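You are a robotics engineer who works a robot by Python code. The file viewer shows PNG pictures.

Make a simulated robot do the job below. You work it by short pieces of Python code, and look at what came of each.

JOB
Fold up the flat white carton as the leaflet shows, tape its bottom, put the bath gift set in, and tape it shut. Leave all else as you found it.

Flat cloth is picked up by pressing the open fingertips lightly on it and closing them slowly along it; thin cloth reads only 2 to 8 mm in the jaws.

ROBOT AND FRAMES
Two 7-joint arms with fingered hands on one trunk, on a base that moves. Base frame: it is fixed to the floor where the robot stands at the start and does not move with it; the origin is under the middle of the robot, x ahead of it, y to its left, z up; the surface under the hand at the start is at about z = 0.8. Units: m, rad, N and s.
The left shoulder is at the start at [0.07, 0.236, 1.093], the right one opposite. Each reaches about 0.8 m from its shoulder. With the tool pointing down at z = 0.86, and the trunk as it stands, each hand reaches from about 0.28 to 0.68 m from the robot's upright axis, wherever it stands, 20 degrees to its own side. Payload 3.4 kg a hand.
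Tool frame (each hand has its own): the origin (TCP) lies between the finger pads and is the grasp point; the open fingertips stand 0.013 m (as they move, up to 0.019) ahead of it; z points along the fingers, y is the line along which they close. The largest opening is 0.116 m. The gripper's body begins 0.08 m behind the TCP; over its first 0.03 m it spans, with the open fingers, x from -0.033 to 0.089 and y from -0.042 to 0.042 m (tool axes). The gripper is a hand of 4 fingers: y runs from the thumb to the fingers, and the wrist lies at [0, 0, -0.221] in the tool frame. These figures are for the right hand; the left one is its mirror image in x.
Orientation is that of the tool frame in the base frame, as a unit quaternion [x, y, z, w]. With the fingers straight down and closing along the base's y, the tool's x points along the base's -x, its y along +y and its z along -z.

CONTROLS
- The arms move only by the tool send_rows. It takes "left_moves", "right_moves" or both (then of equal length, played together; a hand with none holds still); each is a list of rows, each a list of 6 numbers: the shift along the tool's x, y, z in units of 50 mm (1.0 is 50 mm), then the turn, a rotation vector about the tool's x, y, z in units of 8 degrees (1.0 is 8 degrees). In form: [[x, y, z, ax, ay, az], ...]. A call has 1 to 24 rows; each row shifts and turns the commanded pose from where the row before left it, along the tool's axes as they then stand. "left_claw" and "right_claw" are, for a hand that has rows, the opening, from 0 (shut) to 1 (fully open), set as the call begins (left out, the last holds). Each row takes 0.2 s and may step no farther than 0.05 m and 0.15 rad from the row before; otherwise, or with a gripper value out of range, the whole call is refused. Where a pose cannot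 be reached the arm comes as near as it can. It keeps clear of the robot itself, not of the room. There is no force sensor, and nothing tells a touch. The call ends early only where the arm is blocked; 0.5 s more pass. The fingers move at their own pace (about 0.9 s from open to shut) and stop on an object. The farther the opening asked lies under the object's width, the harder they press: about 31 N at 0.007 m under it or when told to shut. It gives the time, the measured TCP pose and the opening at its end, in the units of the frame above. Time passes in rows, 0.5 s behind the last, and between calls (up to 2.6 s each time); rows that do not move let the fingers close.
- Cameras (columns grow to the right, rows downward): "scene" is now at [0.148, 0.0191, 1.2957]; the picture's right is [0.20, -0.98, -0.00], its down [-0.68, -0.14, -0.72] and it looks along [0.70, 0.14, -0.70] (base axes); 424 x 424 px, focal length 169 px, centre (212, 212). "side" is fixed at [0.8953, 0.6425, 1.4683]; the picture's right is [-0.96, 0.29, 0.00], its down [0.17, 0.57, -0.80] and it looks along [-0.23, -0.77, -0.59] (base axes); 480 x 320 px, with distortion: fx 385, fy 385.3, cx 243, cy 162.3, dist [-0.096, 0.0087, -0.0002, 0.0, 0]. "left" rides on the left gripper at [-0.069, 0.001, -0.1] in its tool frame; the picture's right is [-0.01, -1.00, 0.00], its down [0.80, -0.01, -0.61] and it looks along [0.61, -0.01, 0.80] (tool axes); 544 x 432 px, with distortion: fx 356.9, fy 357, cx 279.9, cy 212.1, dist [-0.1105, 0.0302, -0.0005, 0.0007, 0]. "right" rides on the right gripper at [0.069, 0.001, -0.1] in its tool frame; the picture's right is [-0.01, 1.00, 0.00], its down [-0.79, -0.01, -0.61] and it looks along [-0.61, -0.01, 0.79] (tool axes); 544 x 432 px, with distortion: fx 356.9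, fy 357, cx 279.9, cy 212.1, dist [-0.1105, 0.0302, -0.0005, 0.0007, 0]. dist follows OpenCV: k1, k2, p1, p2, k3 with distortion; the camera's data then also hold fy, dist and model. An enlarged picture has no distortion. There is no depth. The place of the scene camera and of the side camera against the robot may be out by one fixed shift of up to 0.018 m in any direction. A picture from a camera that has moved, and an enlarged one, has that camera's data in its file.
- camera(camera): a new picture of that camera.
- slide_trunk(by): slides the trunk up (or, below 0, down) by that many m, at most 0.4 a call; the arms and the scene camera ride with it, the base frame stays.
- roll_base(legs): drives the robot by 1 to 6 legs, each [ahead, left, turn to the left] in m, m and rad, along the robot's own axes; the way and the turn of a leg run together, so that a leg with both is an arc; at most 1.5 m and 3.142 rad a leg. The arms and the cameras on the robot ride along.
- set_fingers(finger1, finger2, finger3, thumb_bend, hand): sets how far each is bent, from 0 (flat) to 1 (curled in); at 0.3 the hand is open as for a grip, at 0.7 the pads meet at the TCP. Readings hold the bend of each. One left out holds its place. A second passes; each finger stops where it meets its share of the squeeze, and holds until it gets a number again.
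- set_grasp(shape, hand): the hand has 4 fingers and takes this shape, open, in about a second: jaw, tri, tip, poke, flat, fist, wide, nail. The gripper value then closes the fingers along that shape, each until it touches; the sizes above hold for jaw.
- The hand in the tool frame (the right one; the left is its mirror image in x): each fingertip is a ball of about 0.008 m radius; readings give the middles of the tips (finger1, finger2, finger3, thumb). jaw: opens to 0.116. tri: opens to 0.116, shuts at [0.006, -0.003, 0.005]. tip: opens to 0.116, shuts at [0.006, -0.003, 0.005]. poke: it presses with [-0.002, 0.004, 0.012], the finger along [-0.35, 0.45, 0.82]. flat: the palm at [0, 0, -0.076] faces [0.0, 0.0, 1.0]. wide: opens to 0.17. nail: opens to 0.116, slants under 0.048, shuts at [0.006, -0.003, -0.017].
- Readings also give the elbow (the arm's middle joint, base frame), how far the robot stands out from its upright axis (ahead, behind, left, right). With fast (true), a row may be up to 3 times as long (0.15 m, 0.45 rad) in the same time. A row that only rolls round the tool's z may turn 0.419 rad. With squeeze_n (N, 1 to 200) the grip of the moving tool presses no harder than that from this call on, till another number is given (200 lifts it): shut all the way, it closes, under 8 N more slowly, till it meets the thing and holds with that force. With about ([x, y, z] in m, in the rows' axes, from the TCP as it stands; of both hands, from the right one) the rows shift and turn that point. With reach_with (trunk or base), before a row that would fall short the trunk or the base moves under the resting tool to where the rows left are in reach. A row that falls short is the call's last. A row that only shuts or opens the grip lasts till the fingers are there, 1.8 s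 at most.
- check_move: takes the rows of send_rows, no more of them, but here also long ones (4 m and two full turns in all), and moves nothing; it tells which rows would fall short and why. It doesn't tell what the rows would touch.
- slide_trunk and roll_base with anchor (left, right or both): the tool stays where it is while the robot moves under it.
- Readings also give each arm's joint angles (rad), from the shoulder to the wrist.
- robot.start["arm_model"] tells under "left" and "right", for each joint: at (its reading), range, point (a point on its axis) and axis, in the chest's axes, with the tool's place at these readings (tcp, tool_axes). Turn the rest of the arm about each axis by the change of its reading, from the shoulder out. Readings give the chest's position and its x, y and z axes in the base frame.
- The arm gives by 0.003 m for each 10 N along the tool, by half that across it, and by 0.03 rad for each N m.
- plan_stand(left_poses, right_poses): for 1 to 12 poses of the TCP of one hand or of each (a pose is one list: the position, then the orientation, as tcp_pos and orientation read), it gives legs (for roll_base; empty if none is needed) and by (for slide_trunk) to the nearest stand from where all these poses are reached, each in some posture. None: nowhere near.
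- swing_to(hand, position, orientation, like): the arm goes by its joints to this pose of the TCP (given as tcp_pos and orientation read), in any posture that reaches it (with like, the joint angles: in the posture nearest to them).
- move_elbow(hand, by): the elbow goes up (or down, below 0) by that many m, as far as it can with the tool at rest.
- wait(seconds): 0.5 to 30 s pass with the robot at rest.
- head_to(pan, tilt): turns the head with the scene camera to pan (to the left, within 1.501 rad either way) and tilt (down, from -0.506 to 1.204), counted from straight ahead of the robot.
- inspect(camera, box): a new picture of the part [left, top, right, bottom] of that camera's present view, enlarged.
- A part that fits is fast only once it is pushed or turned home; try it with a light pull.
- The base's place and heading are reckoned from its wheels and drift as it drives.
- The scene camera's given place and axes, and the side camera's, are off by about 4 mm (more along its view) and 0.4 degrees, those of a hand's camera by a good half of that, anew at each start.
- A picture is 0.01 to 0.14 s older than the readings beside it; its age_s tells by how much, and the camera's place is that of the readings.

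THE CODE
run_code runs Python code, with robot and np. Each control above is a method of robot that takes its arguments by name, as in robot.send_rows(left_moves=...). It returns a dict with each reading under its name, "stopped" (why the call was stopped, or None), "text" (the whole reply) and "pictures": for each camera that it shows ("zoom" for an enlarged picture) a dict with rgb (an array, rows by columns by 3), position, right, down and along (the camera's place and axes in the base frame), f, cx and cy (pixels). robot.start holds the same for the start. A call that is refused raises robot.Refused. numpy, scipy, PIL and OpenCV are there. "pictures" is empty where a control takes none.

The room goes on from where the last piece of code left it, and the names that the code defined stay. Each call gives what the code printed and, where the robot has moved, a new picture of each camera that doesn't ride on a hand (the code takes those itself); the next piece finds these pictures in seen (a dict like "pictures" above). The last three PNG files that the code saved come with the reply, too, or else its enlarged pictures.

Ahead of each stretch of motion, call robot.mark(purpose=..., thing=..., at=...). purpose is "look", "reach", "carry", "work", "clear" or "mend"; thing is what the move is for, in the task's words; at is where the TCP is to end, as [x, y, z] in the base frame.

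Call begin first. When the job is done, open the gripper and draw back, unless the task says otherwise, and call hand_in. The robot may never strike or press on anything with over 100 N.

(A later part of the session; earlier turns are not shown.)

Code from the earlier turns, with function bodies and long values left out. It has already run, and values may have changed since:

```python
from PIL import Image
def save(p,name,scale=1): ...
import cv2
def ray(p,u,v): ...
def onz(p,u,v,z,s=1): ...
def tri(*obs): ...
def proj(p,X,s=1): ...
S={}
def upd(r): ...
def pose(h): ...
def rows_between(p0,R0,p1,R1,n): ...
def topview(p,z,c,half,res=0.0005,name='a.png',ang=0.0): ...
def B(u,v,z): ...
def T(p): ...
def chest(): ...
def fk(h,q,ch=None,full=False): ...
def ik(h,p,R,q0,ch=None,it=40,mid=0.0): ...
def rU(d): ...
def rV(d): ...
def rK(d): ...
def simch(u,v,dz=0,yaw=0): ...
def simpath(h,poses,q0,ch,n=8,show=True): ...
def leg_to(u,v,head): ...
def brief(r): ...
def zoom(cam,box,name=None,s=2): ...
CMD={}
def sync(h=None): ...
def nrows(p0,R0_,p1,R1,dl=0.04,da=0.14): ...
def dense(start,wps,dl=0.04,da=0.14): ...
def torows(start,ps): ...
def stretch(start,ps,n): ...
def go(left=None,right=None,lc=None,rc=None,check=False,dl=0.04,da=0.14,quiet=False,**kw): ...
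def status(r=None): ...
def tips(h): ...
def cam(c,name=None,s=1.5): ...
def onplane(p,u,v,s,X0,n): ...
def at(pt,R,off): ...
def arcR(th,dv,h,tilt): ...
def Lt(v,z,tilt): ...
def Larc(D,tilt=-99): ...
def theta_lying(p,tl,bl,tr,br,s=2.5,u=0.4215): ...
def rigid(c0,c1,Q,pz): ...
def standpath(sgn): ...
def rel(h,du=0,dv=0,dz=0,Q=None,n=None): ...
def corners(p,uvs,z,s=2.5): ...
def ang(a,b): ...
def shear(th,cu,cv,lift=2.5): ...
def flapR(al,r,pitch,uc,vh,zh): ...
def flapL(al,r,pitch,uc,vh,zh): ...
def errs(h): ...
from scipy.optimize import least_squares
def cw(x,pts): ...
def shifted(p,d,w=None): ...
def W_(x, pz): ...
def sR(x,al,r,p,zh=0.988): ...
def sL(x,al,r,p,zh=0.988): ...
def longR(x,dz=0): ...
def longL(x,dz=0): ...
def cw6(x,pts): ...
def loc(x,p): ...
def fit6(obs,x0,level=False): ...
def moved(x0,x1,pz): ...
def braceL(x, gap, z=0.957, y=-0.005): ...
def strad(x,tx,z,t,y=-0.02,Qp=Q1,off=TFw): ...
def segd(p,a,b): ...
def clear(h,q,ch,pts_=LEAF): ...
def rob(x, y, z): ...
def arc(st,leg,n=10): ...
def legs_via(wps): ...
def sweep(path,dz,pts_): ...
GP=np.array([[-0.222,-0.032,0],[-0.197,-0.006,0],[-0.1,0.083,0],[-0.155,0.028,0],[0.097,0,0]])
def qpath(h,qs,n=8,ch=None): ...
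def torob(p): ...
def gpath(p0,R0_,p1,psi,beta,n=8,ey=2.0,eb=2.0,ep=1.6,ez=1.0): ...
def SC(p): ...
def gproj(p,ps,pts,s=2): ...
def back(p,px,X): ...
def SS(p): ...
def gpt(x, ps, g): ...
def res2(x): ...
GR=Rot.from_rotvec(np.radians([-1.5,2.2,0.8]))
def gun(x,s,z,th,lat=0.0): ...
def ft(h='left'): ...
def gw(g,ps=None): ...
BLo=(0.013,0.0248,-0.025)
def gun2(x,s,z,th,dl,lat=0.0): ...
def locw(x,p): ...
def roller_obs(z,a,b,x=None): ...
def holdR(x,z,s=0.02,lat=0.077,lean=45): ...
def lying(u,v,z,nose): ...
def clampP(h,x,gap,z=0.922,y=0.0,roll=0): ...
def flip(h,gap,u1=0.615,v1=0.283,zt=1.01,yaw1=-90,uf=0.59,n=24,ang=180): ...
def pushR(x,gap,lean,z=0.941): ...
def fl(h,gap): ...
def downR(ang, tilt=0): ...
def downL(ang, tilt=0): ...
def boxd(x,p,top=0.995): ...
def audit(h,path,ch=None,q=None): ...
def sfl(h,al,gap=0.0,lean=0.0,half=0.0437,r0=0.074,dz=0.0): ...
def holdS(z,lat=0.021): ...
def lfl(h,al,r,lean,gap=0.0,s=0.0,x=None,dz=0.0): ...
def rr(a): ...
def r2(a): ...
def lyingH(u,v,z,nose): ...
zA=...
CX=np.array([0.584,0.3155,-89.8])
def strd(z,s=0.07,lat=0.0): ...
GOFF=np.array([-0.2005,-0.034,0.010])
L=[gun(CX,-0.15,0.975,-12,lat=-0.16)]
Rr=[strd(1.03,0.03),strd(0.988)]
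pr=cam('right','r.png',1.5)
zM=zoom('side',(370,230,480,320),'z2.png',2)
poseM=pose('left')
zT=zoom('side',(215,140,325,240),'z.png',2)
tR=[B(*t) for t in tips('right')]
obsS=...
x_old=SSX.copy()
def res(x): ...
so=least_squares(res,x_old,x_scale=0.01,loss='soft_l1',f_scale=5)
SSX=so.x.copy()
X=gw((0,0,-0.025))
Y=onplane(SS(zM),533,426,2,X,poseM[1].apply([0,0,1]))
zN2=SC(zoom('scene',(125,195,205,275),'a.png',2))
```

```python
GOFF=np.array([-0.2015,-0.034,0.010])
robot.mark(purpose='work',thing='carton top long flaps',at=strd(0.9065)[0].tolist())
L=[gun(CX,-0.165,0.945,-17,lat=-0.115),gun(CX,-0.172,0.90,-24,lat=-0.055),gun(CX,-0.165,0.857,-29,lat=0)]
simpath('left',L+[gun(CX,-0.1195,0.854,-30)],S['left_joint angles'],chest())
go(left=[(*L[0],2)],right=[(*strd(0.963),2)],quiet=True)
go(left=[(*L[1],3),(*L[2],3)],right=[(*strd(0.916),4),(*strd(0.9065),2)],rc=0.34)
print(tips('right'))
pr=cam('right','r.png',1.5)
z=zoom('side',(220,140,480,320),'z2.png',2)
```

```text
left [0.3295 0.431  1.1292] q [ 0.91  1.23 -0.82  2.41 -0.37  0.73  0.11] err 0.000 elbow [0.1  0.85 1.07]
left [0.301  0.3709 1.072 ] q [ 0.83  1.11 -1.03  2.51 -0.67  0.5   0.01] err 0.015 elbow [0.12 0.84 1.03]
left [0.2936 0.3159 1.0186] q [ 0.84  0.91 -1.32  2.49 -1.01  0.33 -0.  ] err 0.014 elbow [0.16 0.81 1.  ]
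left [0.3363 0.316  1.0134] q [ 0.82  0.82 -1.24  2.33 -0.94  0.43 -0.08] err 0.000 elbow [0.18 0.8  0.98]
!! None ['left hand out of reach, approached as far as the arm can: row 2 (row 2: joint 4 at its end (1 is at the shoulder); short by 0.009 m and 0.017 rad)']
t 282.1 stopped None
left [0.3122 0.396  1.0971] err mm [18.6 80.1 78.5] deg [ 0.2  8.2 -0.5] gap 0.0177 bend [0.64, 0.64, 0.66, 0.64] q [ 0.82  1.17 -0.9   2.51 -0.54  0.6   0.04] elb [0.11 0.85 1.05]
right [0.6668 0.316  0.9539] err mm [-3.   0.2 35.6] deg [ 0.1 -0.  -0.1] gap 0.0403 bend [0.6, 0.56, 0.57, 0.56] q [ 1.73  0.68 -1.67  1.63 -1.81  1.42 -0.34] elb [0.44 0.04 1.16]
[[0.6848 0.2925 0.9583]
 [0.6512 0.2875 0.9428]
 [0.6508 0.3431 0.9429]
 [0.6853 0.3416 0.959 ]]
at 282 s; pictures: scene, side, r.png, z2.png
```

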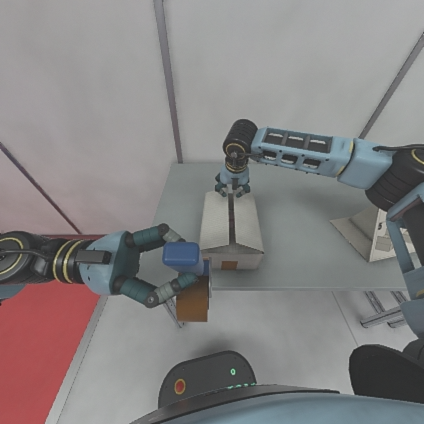

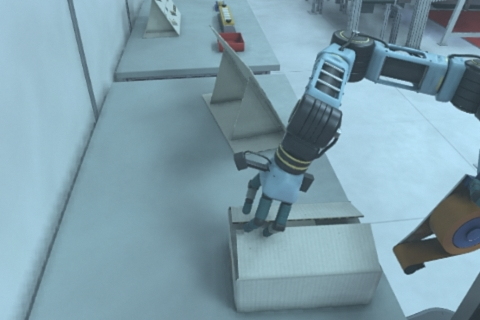

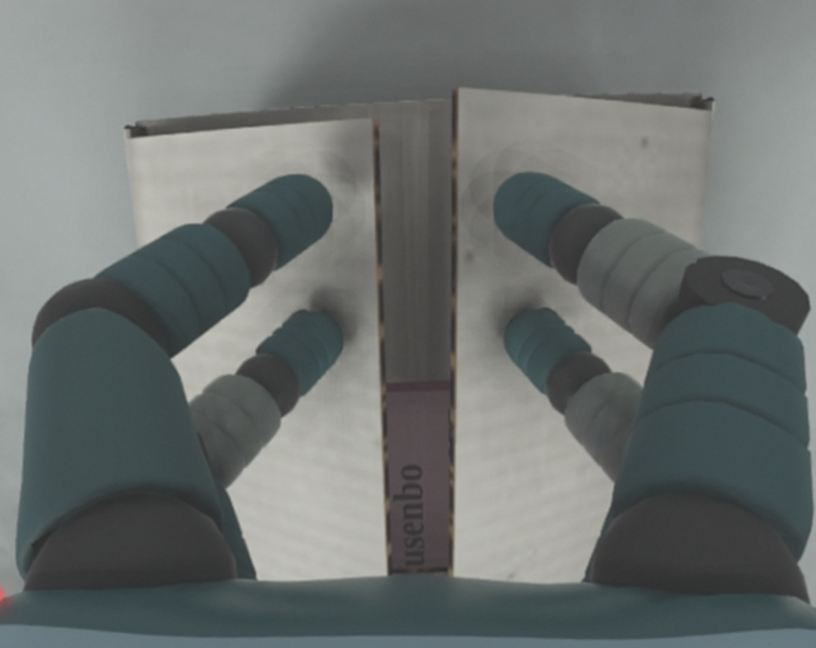

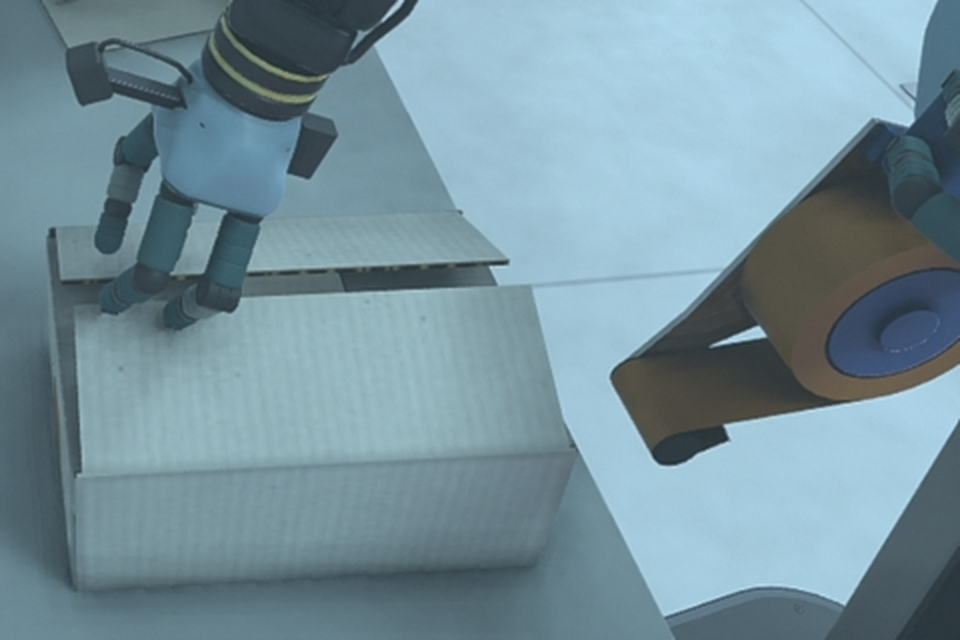

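```python
sync('left');CMD['right']=strd(0.9395)
L=[gun(CX,-0.163,0.885,-19,lat=-0.025),gun(CX,-0.157,0.856,-22,lat=0)]
simpath('left',L+[gun(CX,-0.1195,0.854,-30)],S['left_joint angles'],chest())
go(left=[(*L[0],2),(*L[1],3)],right=[(*strd(0.916),3),(*strd(0.9065),2)])
print(tips('right'),ft())
pr=cam('right','r.png',1.5)
z=zoom('side',(220,140,480,320),'z2.png',2)
```

```text
left [0.3255 0.341  1.066 ] q [ 0.93  0.94 -1.17  2.43 -0.82  0.45  0.19] err 0.001 elbow [0.17 0.82 1.03]
left [0.3222 0.316  1.0317] q [ 0.89  0.85 -1.28  2.4  -0.94  0.38  0.11] err 0.000 elbow [0.18 0.81 1.01]
left [0.3363 0.316  1.0134] q [ 0.79  0.81 -1.23  2.32 -0.95  0.44 -0.09] err 0.000 elbow [0.17 0.8  0.99]
t 285.0 stopped None
left [0.3226 0.3159 1.0308] err mm [ 0.4 -0.1 -0.9] deg [-0.3 -0.1 -0.1] gap 0.0178 bend [0.64, 0.64, 0.66, 0.64] q [ 0.91  0.86 -1.29  2.41 -0.91  0.36  0.1 ] elb [0.18 0.81 1.01]
right [0.6672 0.3156 0.9247] err mm [-2.6 -0.2  6.4] deg [ 0.3 -0.1 -0.1] gap 0.0393 bend [0.57, 0.58, 0.57, 0.56] q [ 1.68  0.68 -1.69  1.63 -1.85  1.38 -0.33] elb [0.45 0.04 1.15]
[[0.687  0.2883 0.9269]
 [0.6508 0.2897 0.9139]
 [0.6512 0.3427 0.9138]
 [0.6863 0.3435 0.9283]] ('pivot 0.2 deg', [[-0.0188, 0.0154, 0.0044], [0.0187, 0.016, 0.0038], [0.019, -0.0141, 0.0036], [-0.019, -0.0138, 0.0038]])
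at 285 s; pictures: scene, side, r.png, z2.png
```

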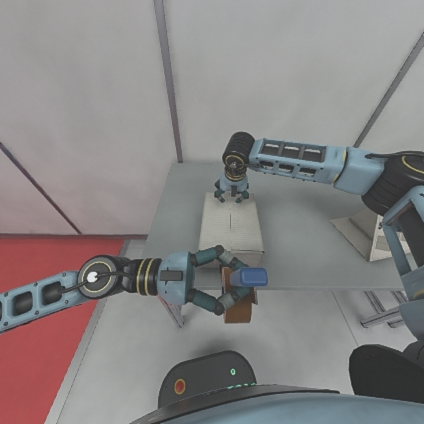

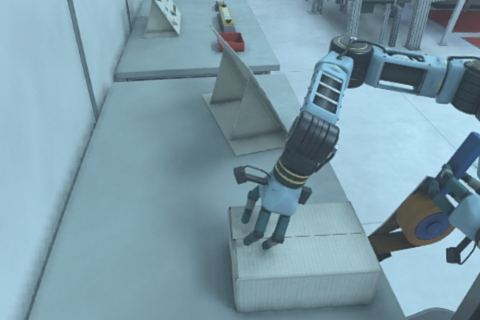

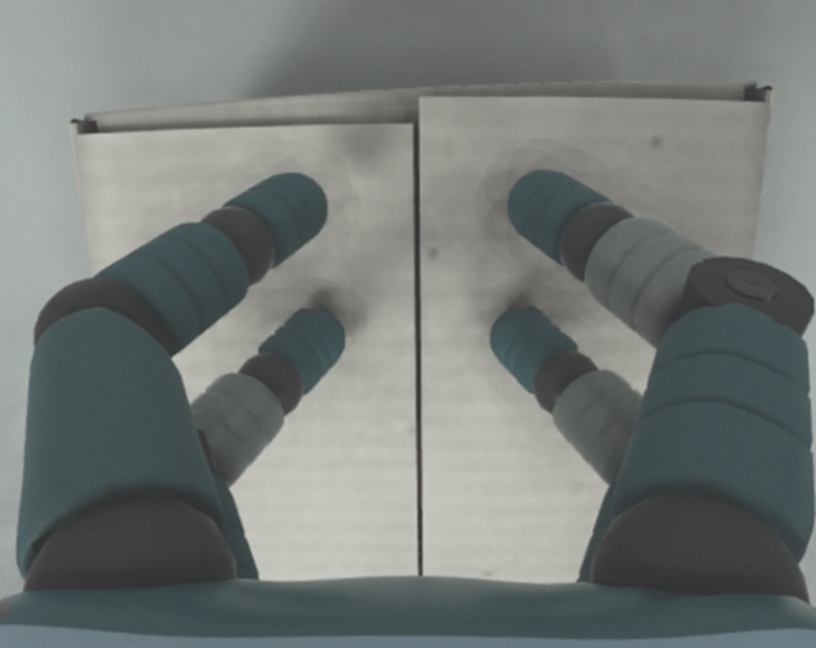

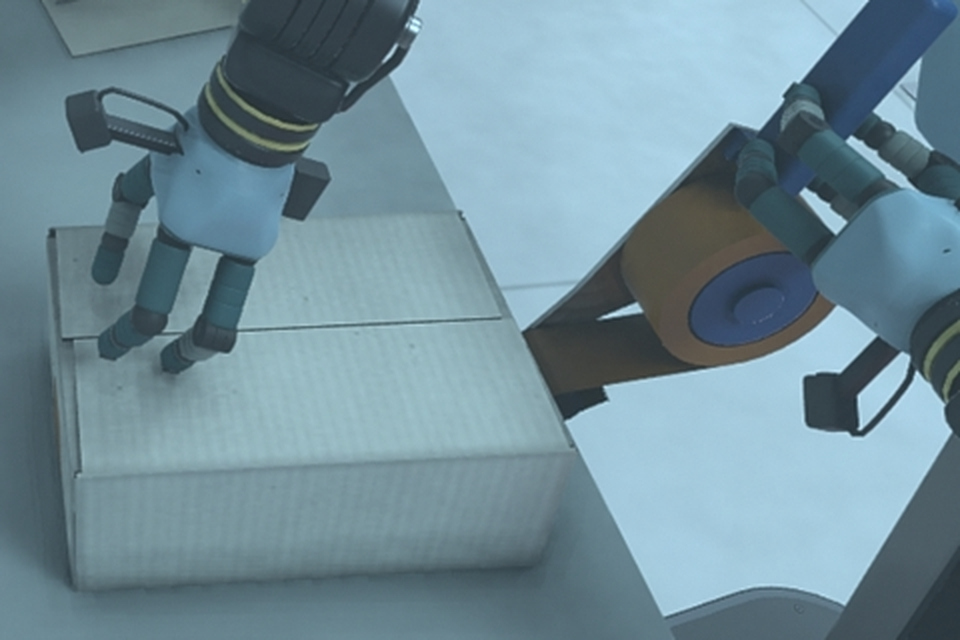

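```python
robot.mark(purpose='work',thing='tape on the carton top',at=gun2(CX,-0.08,0.9115,1,1)[0].tolist())
go(left=[(*gun(CX,-0.143,0.856,-26),1),(*gun(CX,-0.119,0.854,-30),3),(*gun(CX,-0.119,0.854,-30),1),(*gun(CX,-0.118,0.898,-28),4)])
print(ft())
z=zoom('side',(330,190,450,290),'z2.png',2)
```

```text
t 287.5 stopped None
left [0.3413 0.3184 1.0608] err mm [-2.1  2.4 -1. ] deg [-0.1  1.7 -0. ] gap 0.0167 bend [0.63, 0.65, 0.65, 0.66] q [ 0.99  0.82 -1.24  2.37 -0.9   0.4   0.13] elb [0.2  0.81 1.02]
right [0.6674 0.3169 0.9266] err mm [-2.3  1.1  8.3] deg [0.2 0.1 0. ] gap 0.0392 bend [0.57, 0.56, 0.56, 0.56] q [ 1.68  0.67 -1.69  1.62 -1.85  1.38 -0.33] elb [0.45 0.04 1.15]
('pivot -6.8 deg', [[-0.0196, 0.0194, 0.0042], [0.0189, 0.0149, 0.0039], [0.0188, -0.0159, 0.0042], [-0.0189, -0.0114, 0.0042]])
at 287 s; pictures: scene, side, z2.png
```

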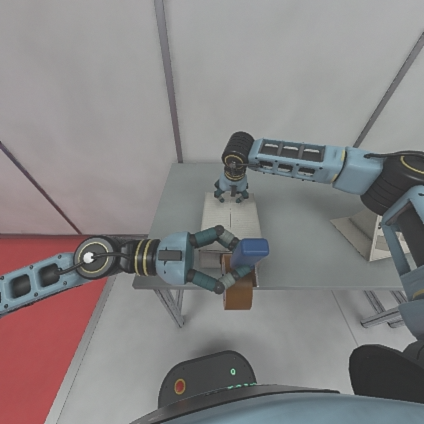

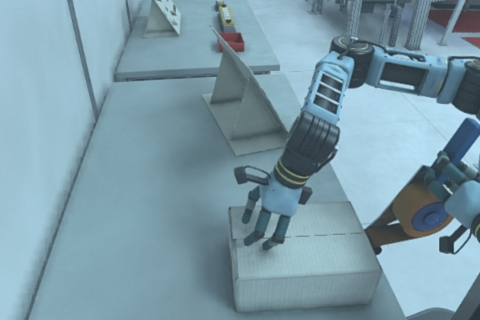

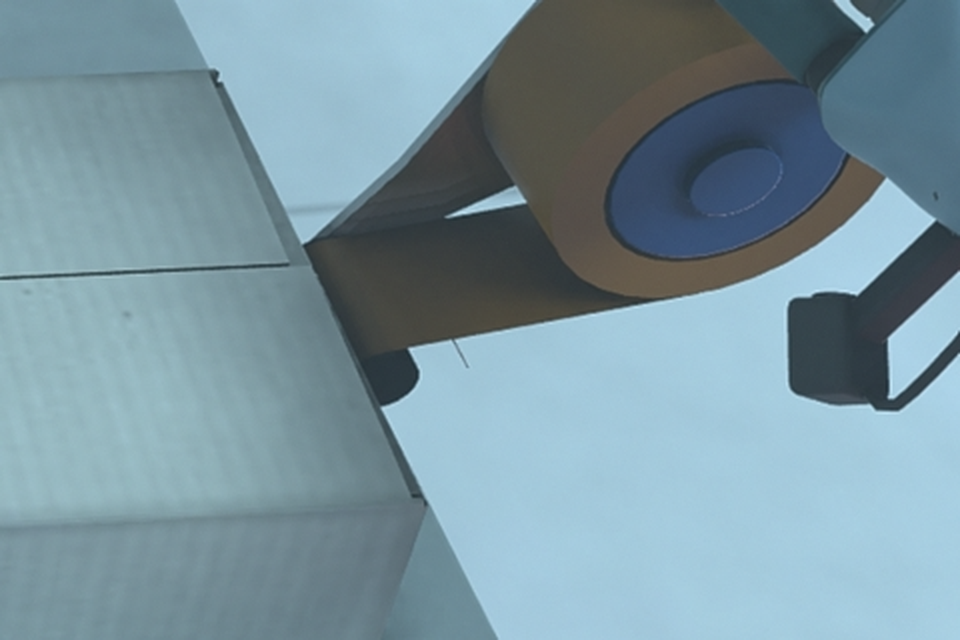

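```python
print('roller',roller_obs(z,383,375))
L=[(*gun2(CX,-0.1435,0.899,-19.5,8),2),(*gun2(CX,-0.142,0.911,-17,5),1),(*gun2(CX,-0.135,0.919,-13,2.5),1),(*gun2(CX,-0.129,0.920,-7,1.5),1),(*gun2(CX,-0.127,0.917,-1,1),1),(*gun2(CX,-0.126,0.912,1,1),2),(*gun2(CX,-0.08,0.9115,1,1),4)]
go(left=L)
print(ft())
z=zoom('side',(300,190,410,280),'z2.png',2)
zs=SC(zoom('scene',(190,205,280,295),'z.png',2))
```

```text
roller [-0.025  -0.152   0.8767]
t 290.5 stopped None
left [0.4759 0.3173 1.1155] err mm [-0.3  0.8  1.3] deg [-0.4 -0.6  0.2] gap 0.0179 bend [0.65, 0.65, 0.66, 0.64] q [ 1.24  0.54 -1.2   1.82 -0.64  0.66  0.48] elb [0.27 0.76 1.05]
right [0.6673 0.3166 0.9266] err mm [-2.5  0.8  8.3] deg [0.2 0.  0.1] gap 0.0404 bend [0.57, 0.56, 0.55, 0.56] q [ 1.69  0.67 -1.69  1.63 -1.85  1.38 -0.33] elb [0.44 0.05 1.14]
('pivot -0.5 deg', [[-0.0197, 0.0158, 0.0038], [0.0188, 0.0155, 0.0037], [0.0183, -0.015, 0.0038], [-0.0178, -0.0146, 0.0044]])
at 290 s; pictures: scene, side, z2.png, z.png
```

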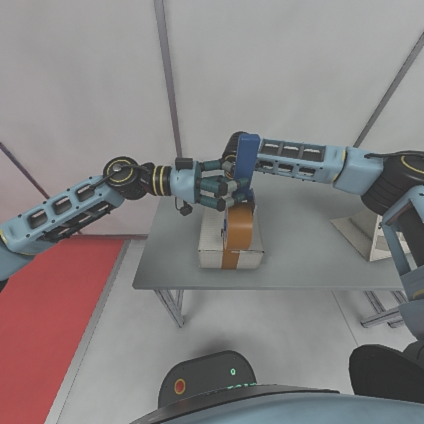

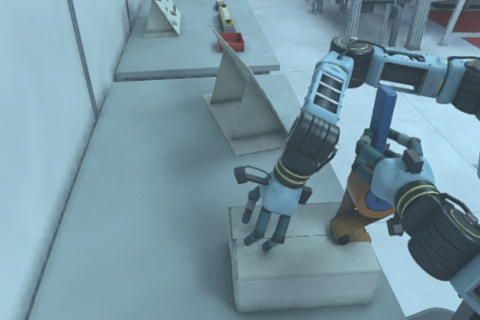

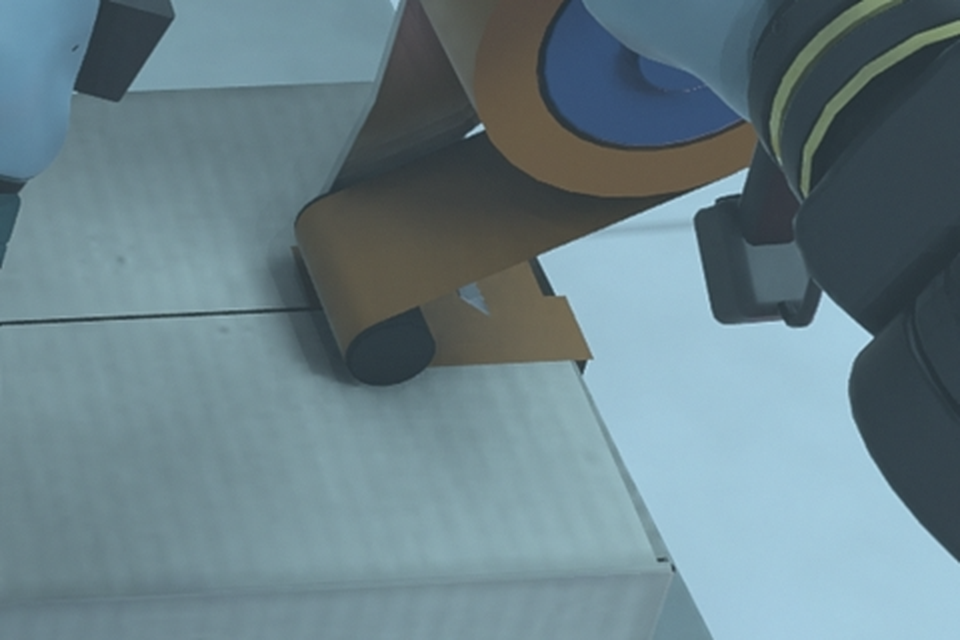

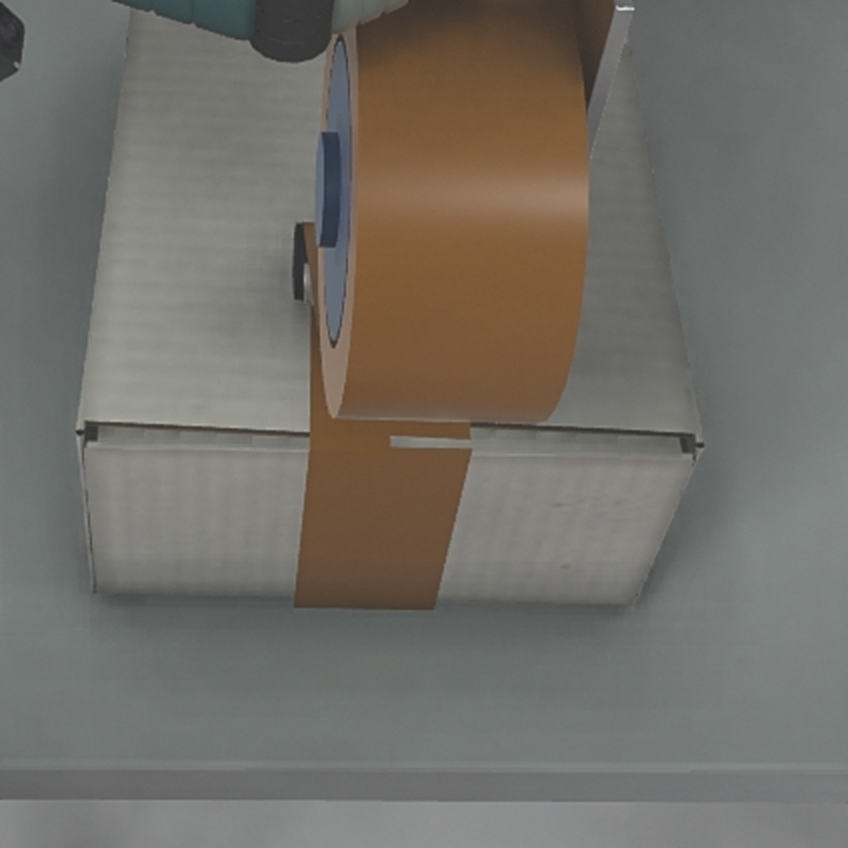

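```python
Rr=[rel('right',dz=0.014,n=2),rel('right',dv=-0.025,dz=0.04,n=1),holdR(CX,0.942,0.03,0.085),holdR(CX,0.921)]
qr=simpath('right',[w[:2] for w in Rr],S['right_joint angles'],chest())
ch2=simch(0.226,0.277,0.028,-12)
simpath('right',[holdR(CX,0.91)],qr,ch2)
ql=simpath('left',[gun2(CX,0.058,0.9115,1,1)],S['left_joint angles'],chest())
simpath('left',[gun2(CX,0.058,0.9115,1,1),gun2(CX,0.125,0.9115,10,0),gun2(CX,0.150,0.90,57,0),gun2(CX,0.145,0.84,55,-7.5)],ql,ch2)
robot.mark(purpose='reach',thing='carton, to steady it',at=Rr[-1][0].tolist())
go(right=Rr,rc=0.9,quiet=True)
robot.mark(purpose='work',thing='tape on the carton top',at=gun2(CX,0.055,0.9115,1,1)[0].tolist())
go(left=[(*gun2(CX,0.055,0.9112,1,1),8)])
print(ft())
zs=SC(zoom('scene',(185,165,295,275),'z.png',2))
```

```text
right [0.6697 0.3158 0.9323] q [ 1.69  0.66 -1.69  1.59 -1.83  1.38 -0.36] err 0.000 elbow [0.44 0.05 1.15]
right [0.6697 0.2908 0.9583] q [ 1.74  0.74 -1.67  1.63 -1.8   1.42 -0.41] err 0.000 elbow [0.44 0.03 1.16]
right [0.6143 0.2405 0.959 ] q [ 1.44  1.23 -1.43  1.65 -0.95  1.13  0.52] err 0.000 elbow [ 0.36 -0.08  1.11]
right [0.6042 0.2485 0.938 ] q [ 1.4   1.24 -1.45  1.7  -0.97  1.07  0.52] err 0.000 elbow [ 0.36 -0.08  1.11]
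right [0.6042 0.2485 0.927 ] q [ 1.44  0.68 -1.56  1.96 -1.23  0.88  0.9 ] err 0.000 elbow [ 0.44 -0.16  1.09]
left [0.6142 0.317  1.1142] q [ 1.36  0.09 -1.14  0.9  -0.57  1.09  0.24] err 0.000 elbow [0.33 0.65 1.08]
left [0.6142 0.317  1.1142] q [ 0.74  1.7  -0.77  2.37  0.11  0.62 -0.09] err 0.000 elbow [0.4  0.76 1.15]
left [0.7132 0.3173 1.116 ] q [ 0.84  1.3  -0.75  1.96 -0.36  0.79  0.48] err 0.000 elbow [0.48 0.73 1.08]
left [0.8865 0.3179 1.0364] q [ 1.21  0.65 -1.04  0.77 -0.46  1.33  1.03] err 0.000 elbow [0.59 0.59 1.06]
left [0.8766 0.3179 0.9816] q [ 1.12  0.64 -1.05  0.75 -0.43  1.34  1.01] err 0.000 elbow [0.58 0.59 1.03]
t 297.0 stopped None
left [0.6118 0.3166 1.1158] err mm [ 0.6 -0.4  1.9] deg [-0.4 -0.6  0.2] gap 0.0172 bend [0.65, 0.65, 0.66, 0.64] q [ 1.35  0.13 -1.13  0.99 -0.58  1.04  0.26] elb [0.33 0.66 1.08]
right [0.602  0.2464 0.9388] err mm [-2.3 -2.   0.8] deg [ 0.  -0.2 -0. ] gap 0.104 bend [0.34, 0.34, 0.34, 0.34] q [ 1.37  1.26 -1.42  1.74 -0.99  1.06  0.54] elb [ 0.35 -0.09  1.11]
('pivot -0.4 deg', [[-0.019, 0.0154, 0.0046], [0.0188, 0.0155, 0.0037], [0.0193, -0.0152, 0.004], [-0.0178, -0.0146, 0.0044]])
at 297 s; pictures: scene, side, z.png
```

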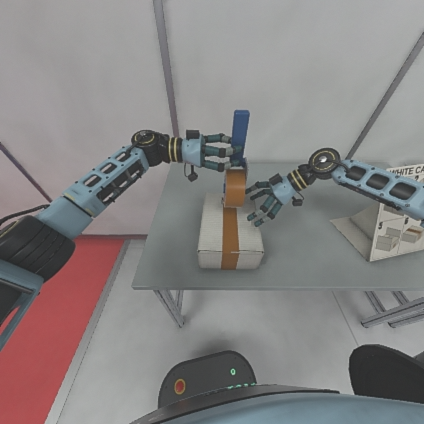

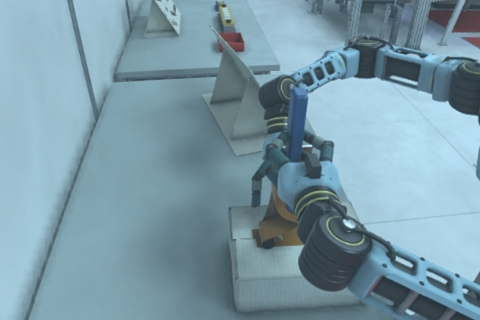

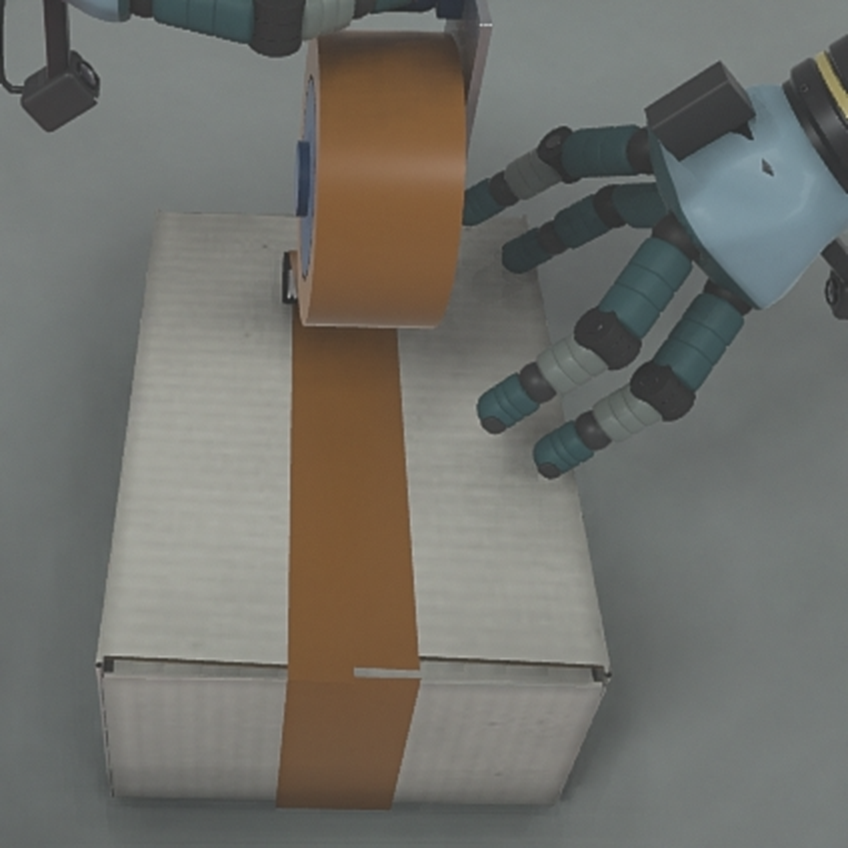

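```python
C0={h:CMD[h] for h in CMD}; P0={h:pose(h) for h in CMD}
r=upd(robot.roll_base(legs=legs_via([(0.225,0.270,-12)])[0],anchor='both'))
brief(r);status();print(ft())
zs=SC(zoom('scene',(70,195,210,345),'z.png',2))
z=zoom('side',(215,190,335,320),'z2.png',2)
```

```text
t 301.5 stopped None
left [0.6125 0.3122 1.1143] gap 0.0177 q [0.862, 1.761, -0.895, 2.4, 0.15, 0.649, -0.133] elbow [0.39 0.75 1.15]
right [0.6014 0.2432 0.9379] gap 0.104 q [1.489, 0.675, -1.562, 1.995, -1.222, 0.874, 0.951] elbow [ 0.43 -0.17  1.1 ]
base [0.2269 0.2671] -12.8 chest z 1.1195
left [0.6125 0.3122 1.1143] err mm [ 1.3 -4.8  0.4] deg [-0.2 -0.8 -0.4] gap 0.0177 bend [0.66, 0.65, 0.66, 0.64] q [ 0.86  1.76 -0.9   2.4   0.15  0.65 -0.13] elb [0.39 0.75 1.15]
right [0.6014 0.2432 0.9379] err mm [-2.8 -5.3 -0.1] deg [-0.1  0.2 -0.7] gap 0.104 bend [0.34, 0.34, 0.34, 0.34] q [ 1.49  0.68 -1.56  2.   -1.22  0.87  0.95] elb [ 0.43 -0.17  1.1 ]
('pivot 2.0 deg', [[-0.019, 0.0154, 0.0046], [0.0188, 0.0155, 0.0037], [0.0194, -0.0139, 0.0028], [-0.018, -0.0164, 0.0048]])
at 302 s; pictures: scene, side, z.png, z2.png
```

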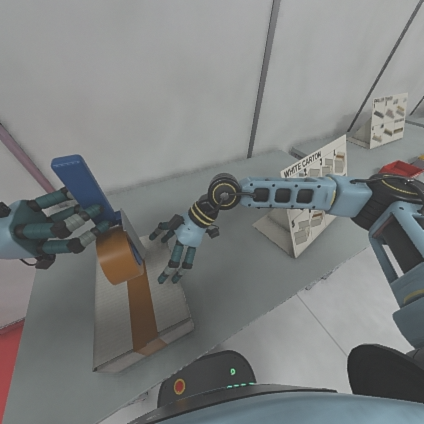

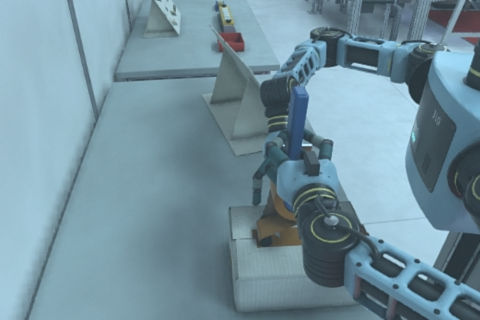

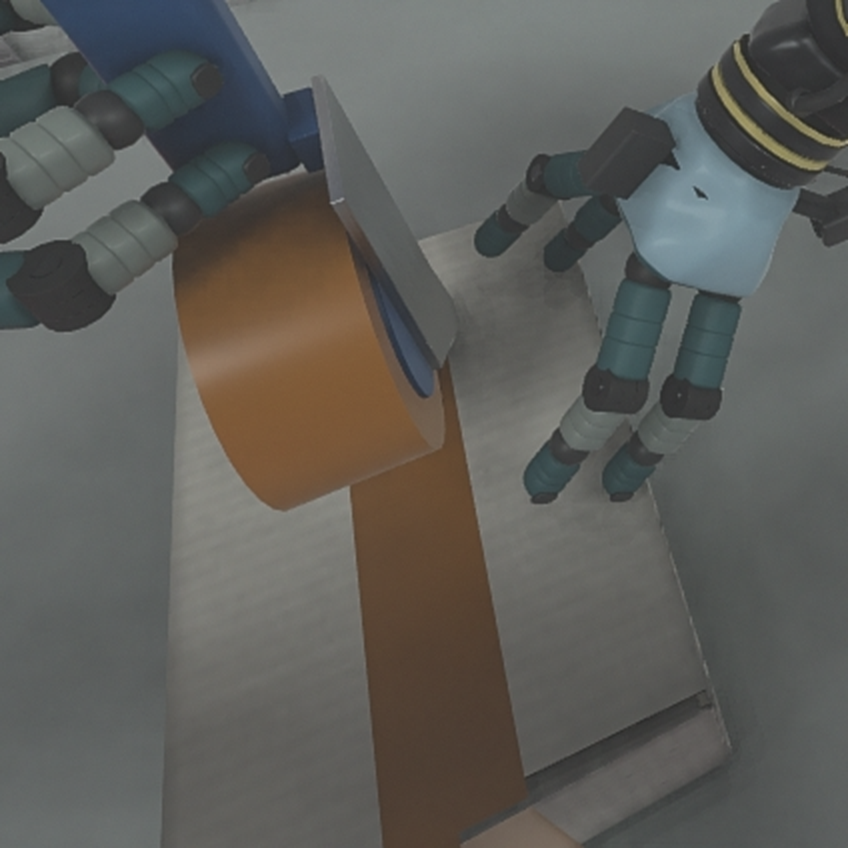

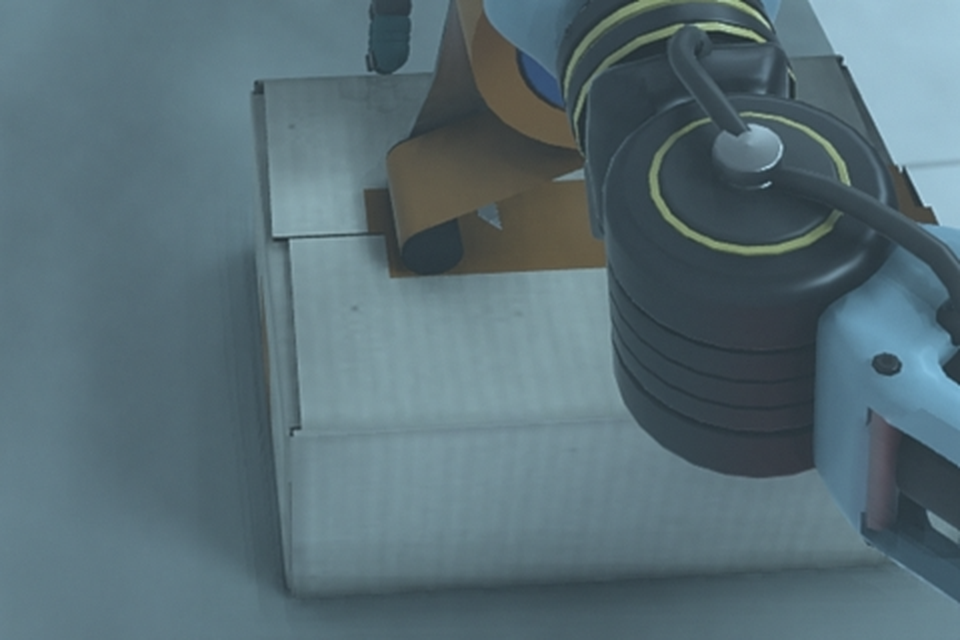

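```python
sync()
for a,zz in [((291,432),0.904),((255,84),0.904),((273,238),0.906),((290,239),0.906),((265,245),0.901),((391,277),0.906)]: print(a,np.round(locw(CX,onz(SS(z),*a,zz,2)),4))
print('roller',roller_obs(z,431,250),np.round(locw(CX,gw((0,0,-0.025))),4))
for a,zz in [((716,700),0.903),((524,776),0.906),((381,830),0.906)]: print(a,np.round(locw(CX,onz(zs,*a,zz,2)),4))
L=[(*gun2(CX,0.075,0.9112,2,0,0.002),1),(*gun2(CX,0.118,0.912,9,0,0.0),6)]
go(left=L,right=[(*holdR(CX,0.9075,lat=0.076),3),(*holdR(CX,0.9075,lat=0.076),4)])
print(ft())
zs=SC(zoom('scene',(85,195,175,285),'z.png',2))
```

```text
(291, 432) [-0.0885  0.1268  0.904 ]
(255, 84) [0.0902 0.1289 0.904 ]
(273, 238) [0.0004 0.1272 0.906 ]
(290, 239) [-0.0006  0.1206  0.906 ]
(265, 245) [0.0015 0.1303 0.901 ]
(391, 277) [-0.0227  0.0836  0.906 ]
roller [-0.025   0.0693  0.9225] [-0.0194  0.0627  0.9125]
(716, 700) [ 0.0928 -0.1283  0.903 ]
(524, 776) [ 0.0236 -0.1235  0.906 ]
(381, 830) [-0.0238 -0.119   0.906 ]
t 303.4 stopped None
left [0.7018 0.3192 1.1173] err mm [-0.9  1.9  0.7] deg [-0.1  0.   0. ] gap 0.0174 bend [0.65, 0.65, 0.66, 0.64] q [ 0.86  1.43 -0.79  2.03 -0.22  0.78  0.36] elb [0.46 0.73 1.1 ]
right [0.6044 0.2472 0.9295] err mm [ 0.1 -2.2  5. ] deg [ 0.   0.3 -0.3] gap 0.1049 bend [0.34, 0.34, 0.34, 0.34] q [ 1.47  0.65 -1.57  1.96 -1.23  0.87  0.94] elb [ 0.44 -0.16  1.1 ]
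('pivot 0.7 deg', [[-0.019, 0.0154, 0.0046], [0.0188, 0.0155, 0.0037], [0.0194, -0.0139, 0.0028], [-0.0173, -0.0147, 0.0039]])
at 303 s; pictures: scene, side, z.png
```

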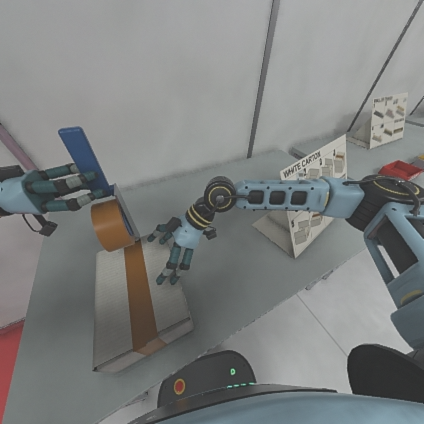

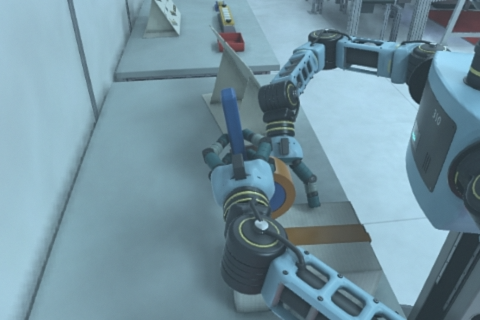

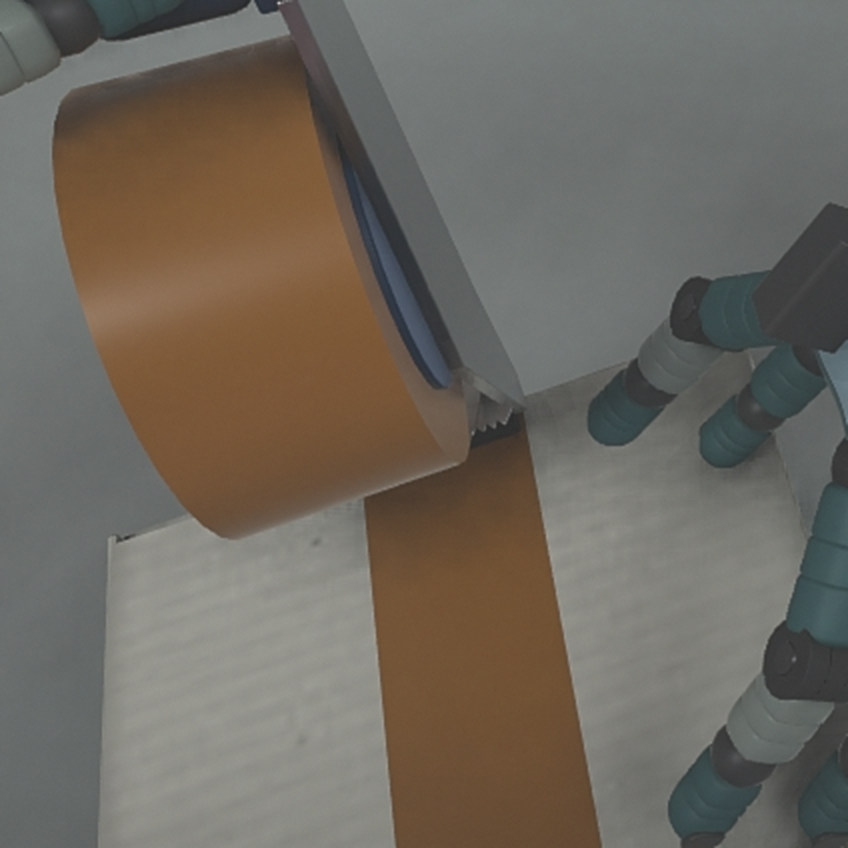

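```python
LAT=0.0015
L=[(*gun2(CX,0.127,0.9105,11,0,LAT),2)]+[(*gun2(CX,s_,z_,th,0,LAT),1) for s_,z_,th in[(0.133,0.921,19),(0.139,0.922,27),(0.145,0.920,35),(0.149,0.915,43),(0.151,0.905,51),(0.151,0.892,57)]]+[(*gun2(CX,0.1455,0.888,55,-7.5,LAT),3)]
go(left=L+[(*gun2(CX,0.1455,0.84,55,-7.5,LAT),4)],check=True)
go(left=L)
print(ft())
z=zoom('side',(170,190,280,300),'z2.png',2)
```

```text
15 rows: every row is in reach
left fingertips at the last pose, as now bent (base frame): [[0.898, 0.139, 0.986], [0.931, 0.131, 1.004], [0.944, 0.13, 0.977], [0.913, 0.137, 0.96]]
t 306.3 stopped None
left [0.8774 0.3173 1.0288] err mm [ 0.3  0.9 -0.8] deg [ 0.  -0.9  0.5] gap 0.0183 bend [0.67, 0.64, 0.66, 0.63] q [ 1.17  0.77 -1.05  0.94 -0.41  1.27  1.11] elb [0.58 0.61 1.05]
right [0.6052 0.2485 0.9291] err mm [ 1.  -0.9  4.6] deg [-0.1 -0.  -0.4] gap 0.1049 bend [0.34, 0.34, 0.34, 0.34] q [ 1.48  0.65 -1.57  1.97 -1.24  0.86  0.94] elb [ 0.44 -0.17  1.1 ]
('pivot 3.4 deg', [[-0.0182, 0.0137, 0.0025], [0.0188, 0.0155, 0.0037], [0.0194, -0.0139, 0.0028], [-0.0176, -0.0166, 0.0043]])
at 306 s; pictures: scene, side, z2.png
```

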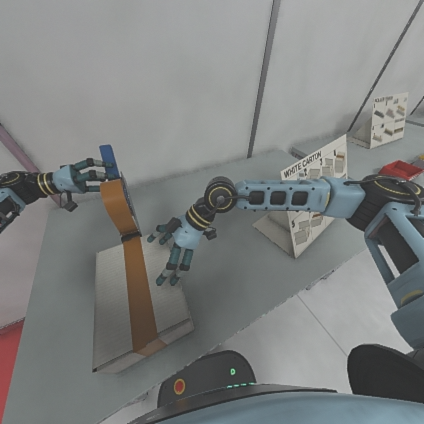

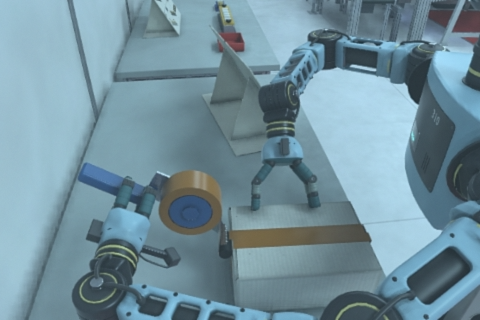

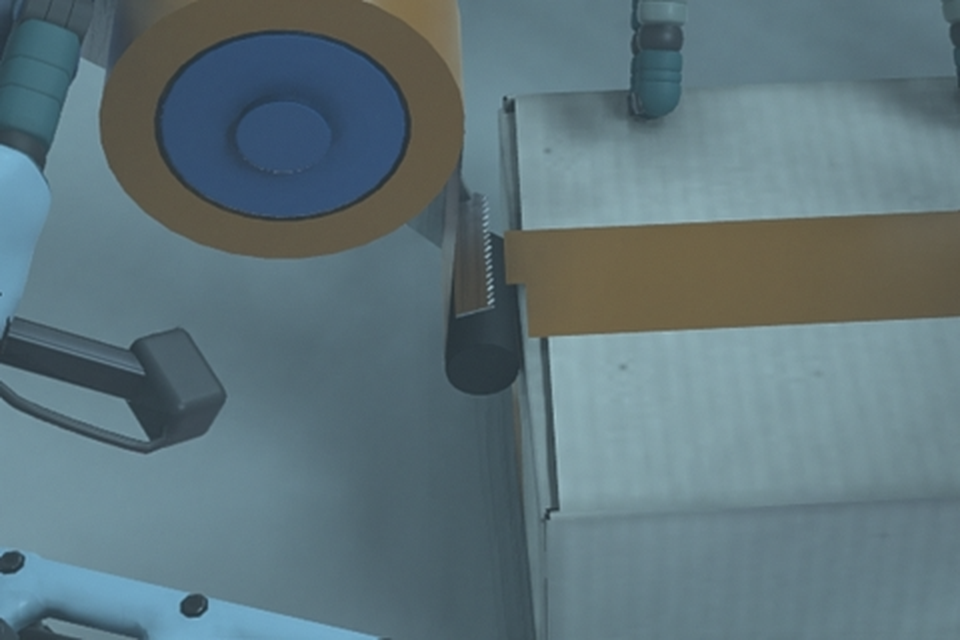

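```python
print('roller',roller_obs(z,482,369))
go(left=[(*gun2(CX,0.1435,0.886,54,-9,LAT),2)],quiet=True);print(ft(),errs('left'),np.round(T(np.degrees((pose('left')[1]*CMD['left'][1].inv()).as_rotvec())),1))
go(left=[(*gun2(CX,0.1435,0.838,54,-9,LAT),5)])
print(ft())
z=zoom('side',(185,205,265,295),'z2.png',2)
a=np.asarray(z['rgb']).astype(float)[70:280,230:290]
a=np.clip((a-a.mean((0,1)))*2.5+128,0,255).astype(np.uint8)
Image.fromarray(cv2.resize(a,None,fx=12,fy=4,interpolation=cv2.INTER_CUBIC)).save('a.png')
```

```text
roller [-0.025   0.1429  0.895 ]
('pivot 4.7 deg', [[-0.0182, 0.0137, 0.0025], [0.0191, 0.0172, 0.0044], [0.0194, -0.0139, 0.0028], [-0.0176, -0.0166, 0.0043]]) [ 2.2382  2.2124 -0.4823] [ 0.  -1.4  0.3]
t 309.0 stopped None
left [0.8725 0.3171 0.981 ] err mm [-0.1  0.7 -1.2] deg [ 0.1 -1.3  0.2] gap 0.0182 bend [0.67, 0.64, 0.67, 0.63] q [ 1.08  0.74 -1.05  0.89 -0.41  1.29  1.01] elb [0.58 0.6  1.03]
right [0.6053 0.2486 0.929 ] err mm [ 1.1 -0.8  4.5] deg [-0.1  0.  -0.3] gap 0.1042 bend [0.34, 0.34, 0.34, 0.34] q [ 1.48  0.65 -1.57  1.97 -1.24  0.86  0.94] elb [ 0.44 -0.17  1.1 ]
('pivot 5.4 deg', [[-0.0182, 0.0137, 0.0025], [0.0189, 0.017, 0.0053], [0.0194, -0.0139, 0.0028], [-0.0183, -0.0177, 0.0038]])
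at 309 s; pictures: scene, side, z2.png, a.png
```

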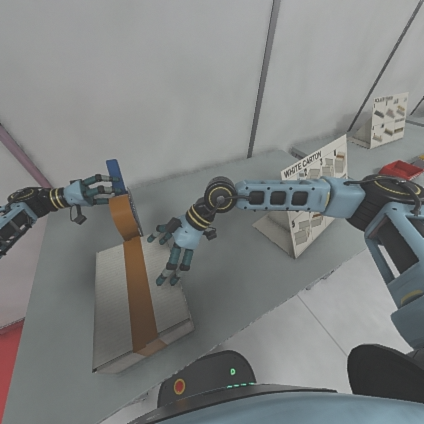

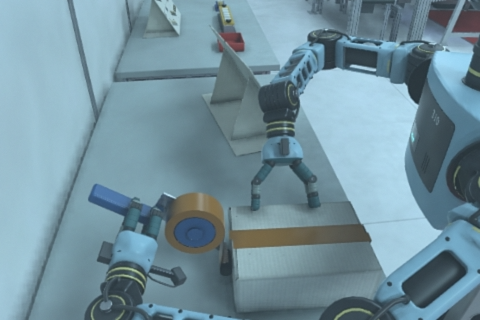

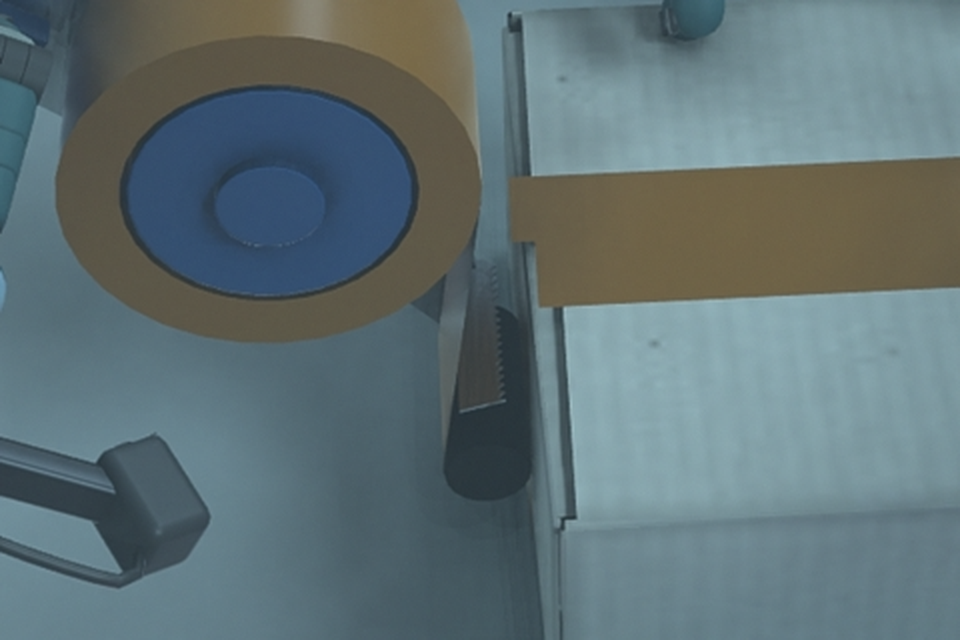

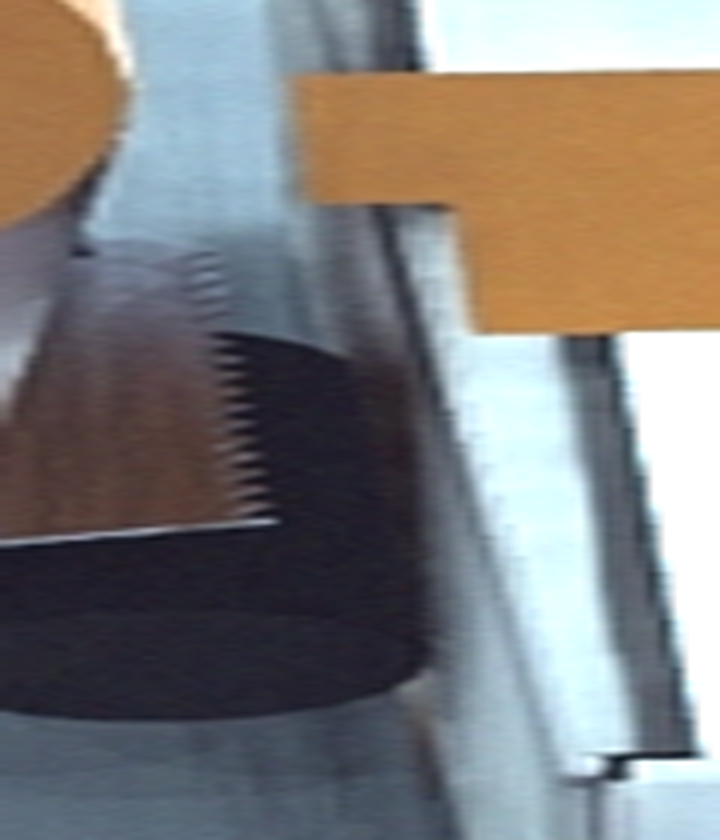

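```python
print('roller',roller_obs(z,488,470))
L=[(*gun2(CX,0.144,0.836,48,-8.5,LAT),1),(*gun2(CX,0.144,0.840,41.5,-8,LAT),1),(*gun2(CX,0.1445,0.843,35,-8,LAT),1),(*gun2(CX,0.146,0.846,29,-8,LAT),2)]
go(left=L)
robot.mark(purpose='clear',thing='tape gun',at=gun2(CX,0.19,0.86,40,0)[0].tolist())
go(left=[(*gun2(CX,0.149,0.848,32,0,LAT),2),(*gun2(CX,0.19,0.86,40,0,LAT),3)])
z=zoom('side',(160,190,280,310),'z2.png',2)
zs=SC(zoom('scene',(60,170,230,390),'z.png',2))
```

```text
roller [-0.025   0.1419  0.8436]
t 310.6 stopped None
left [0.8029 0.3174 1.0404] err mm [2.3 1.2 2.4] deg [-0.1 -1.7  0.6] gap 0.0189 bend [0.68, 0.64, 0.67, 0.63] q [ 0.92  1.06 -0.9   1.51 -0.4   1.    0.73] elb [0.53 0.68 1.04]
right [0.6053 0.2487 0.9291] err mm [ 1.  -0.7  4.6] deg [-0.1 -0.  -0.4] gap 0.1047 bend [0.34, 0.34, 0.34, 0.34] q [ 1.48  0.65 -1.57  1.98 -1.24  0.86  0.94] elb [ 0.44 -0.17  1.1 ]
t 312.3 stopped None
left [0.8788 0.3179 1.0337] err mm [-1.1  1.4 -1.3] deg [ 0.2 -0.2  0.2] gap 0.0195 bend [0.66, 0.64, 0.67, 0.63] q [ 1.13  0.76 -0.97  0.96 -0.49  1.26  0.78] elb [0.58 0.61 1.04]
right [0.6052 0.2488 0.9289] err mm [ 0.9 -0.6  4.4] deg [-0.1  0.2 -0. ] gap 0.1032 bend [0.34, 0.34, 0.34, 0.35] q [ 1.47  0.65 -1.57  1.97 -1.24  0.87  0.94] elb [ 0.44 -0.17  1.1 ]
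at 312 s; pictures: scene, side, z2.png, z.png
```

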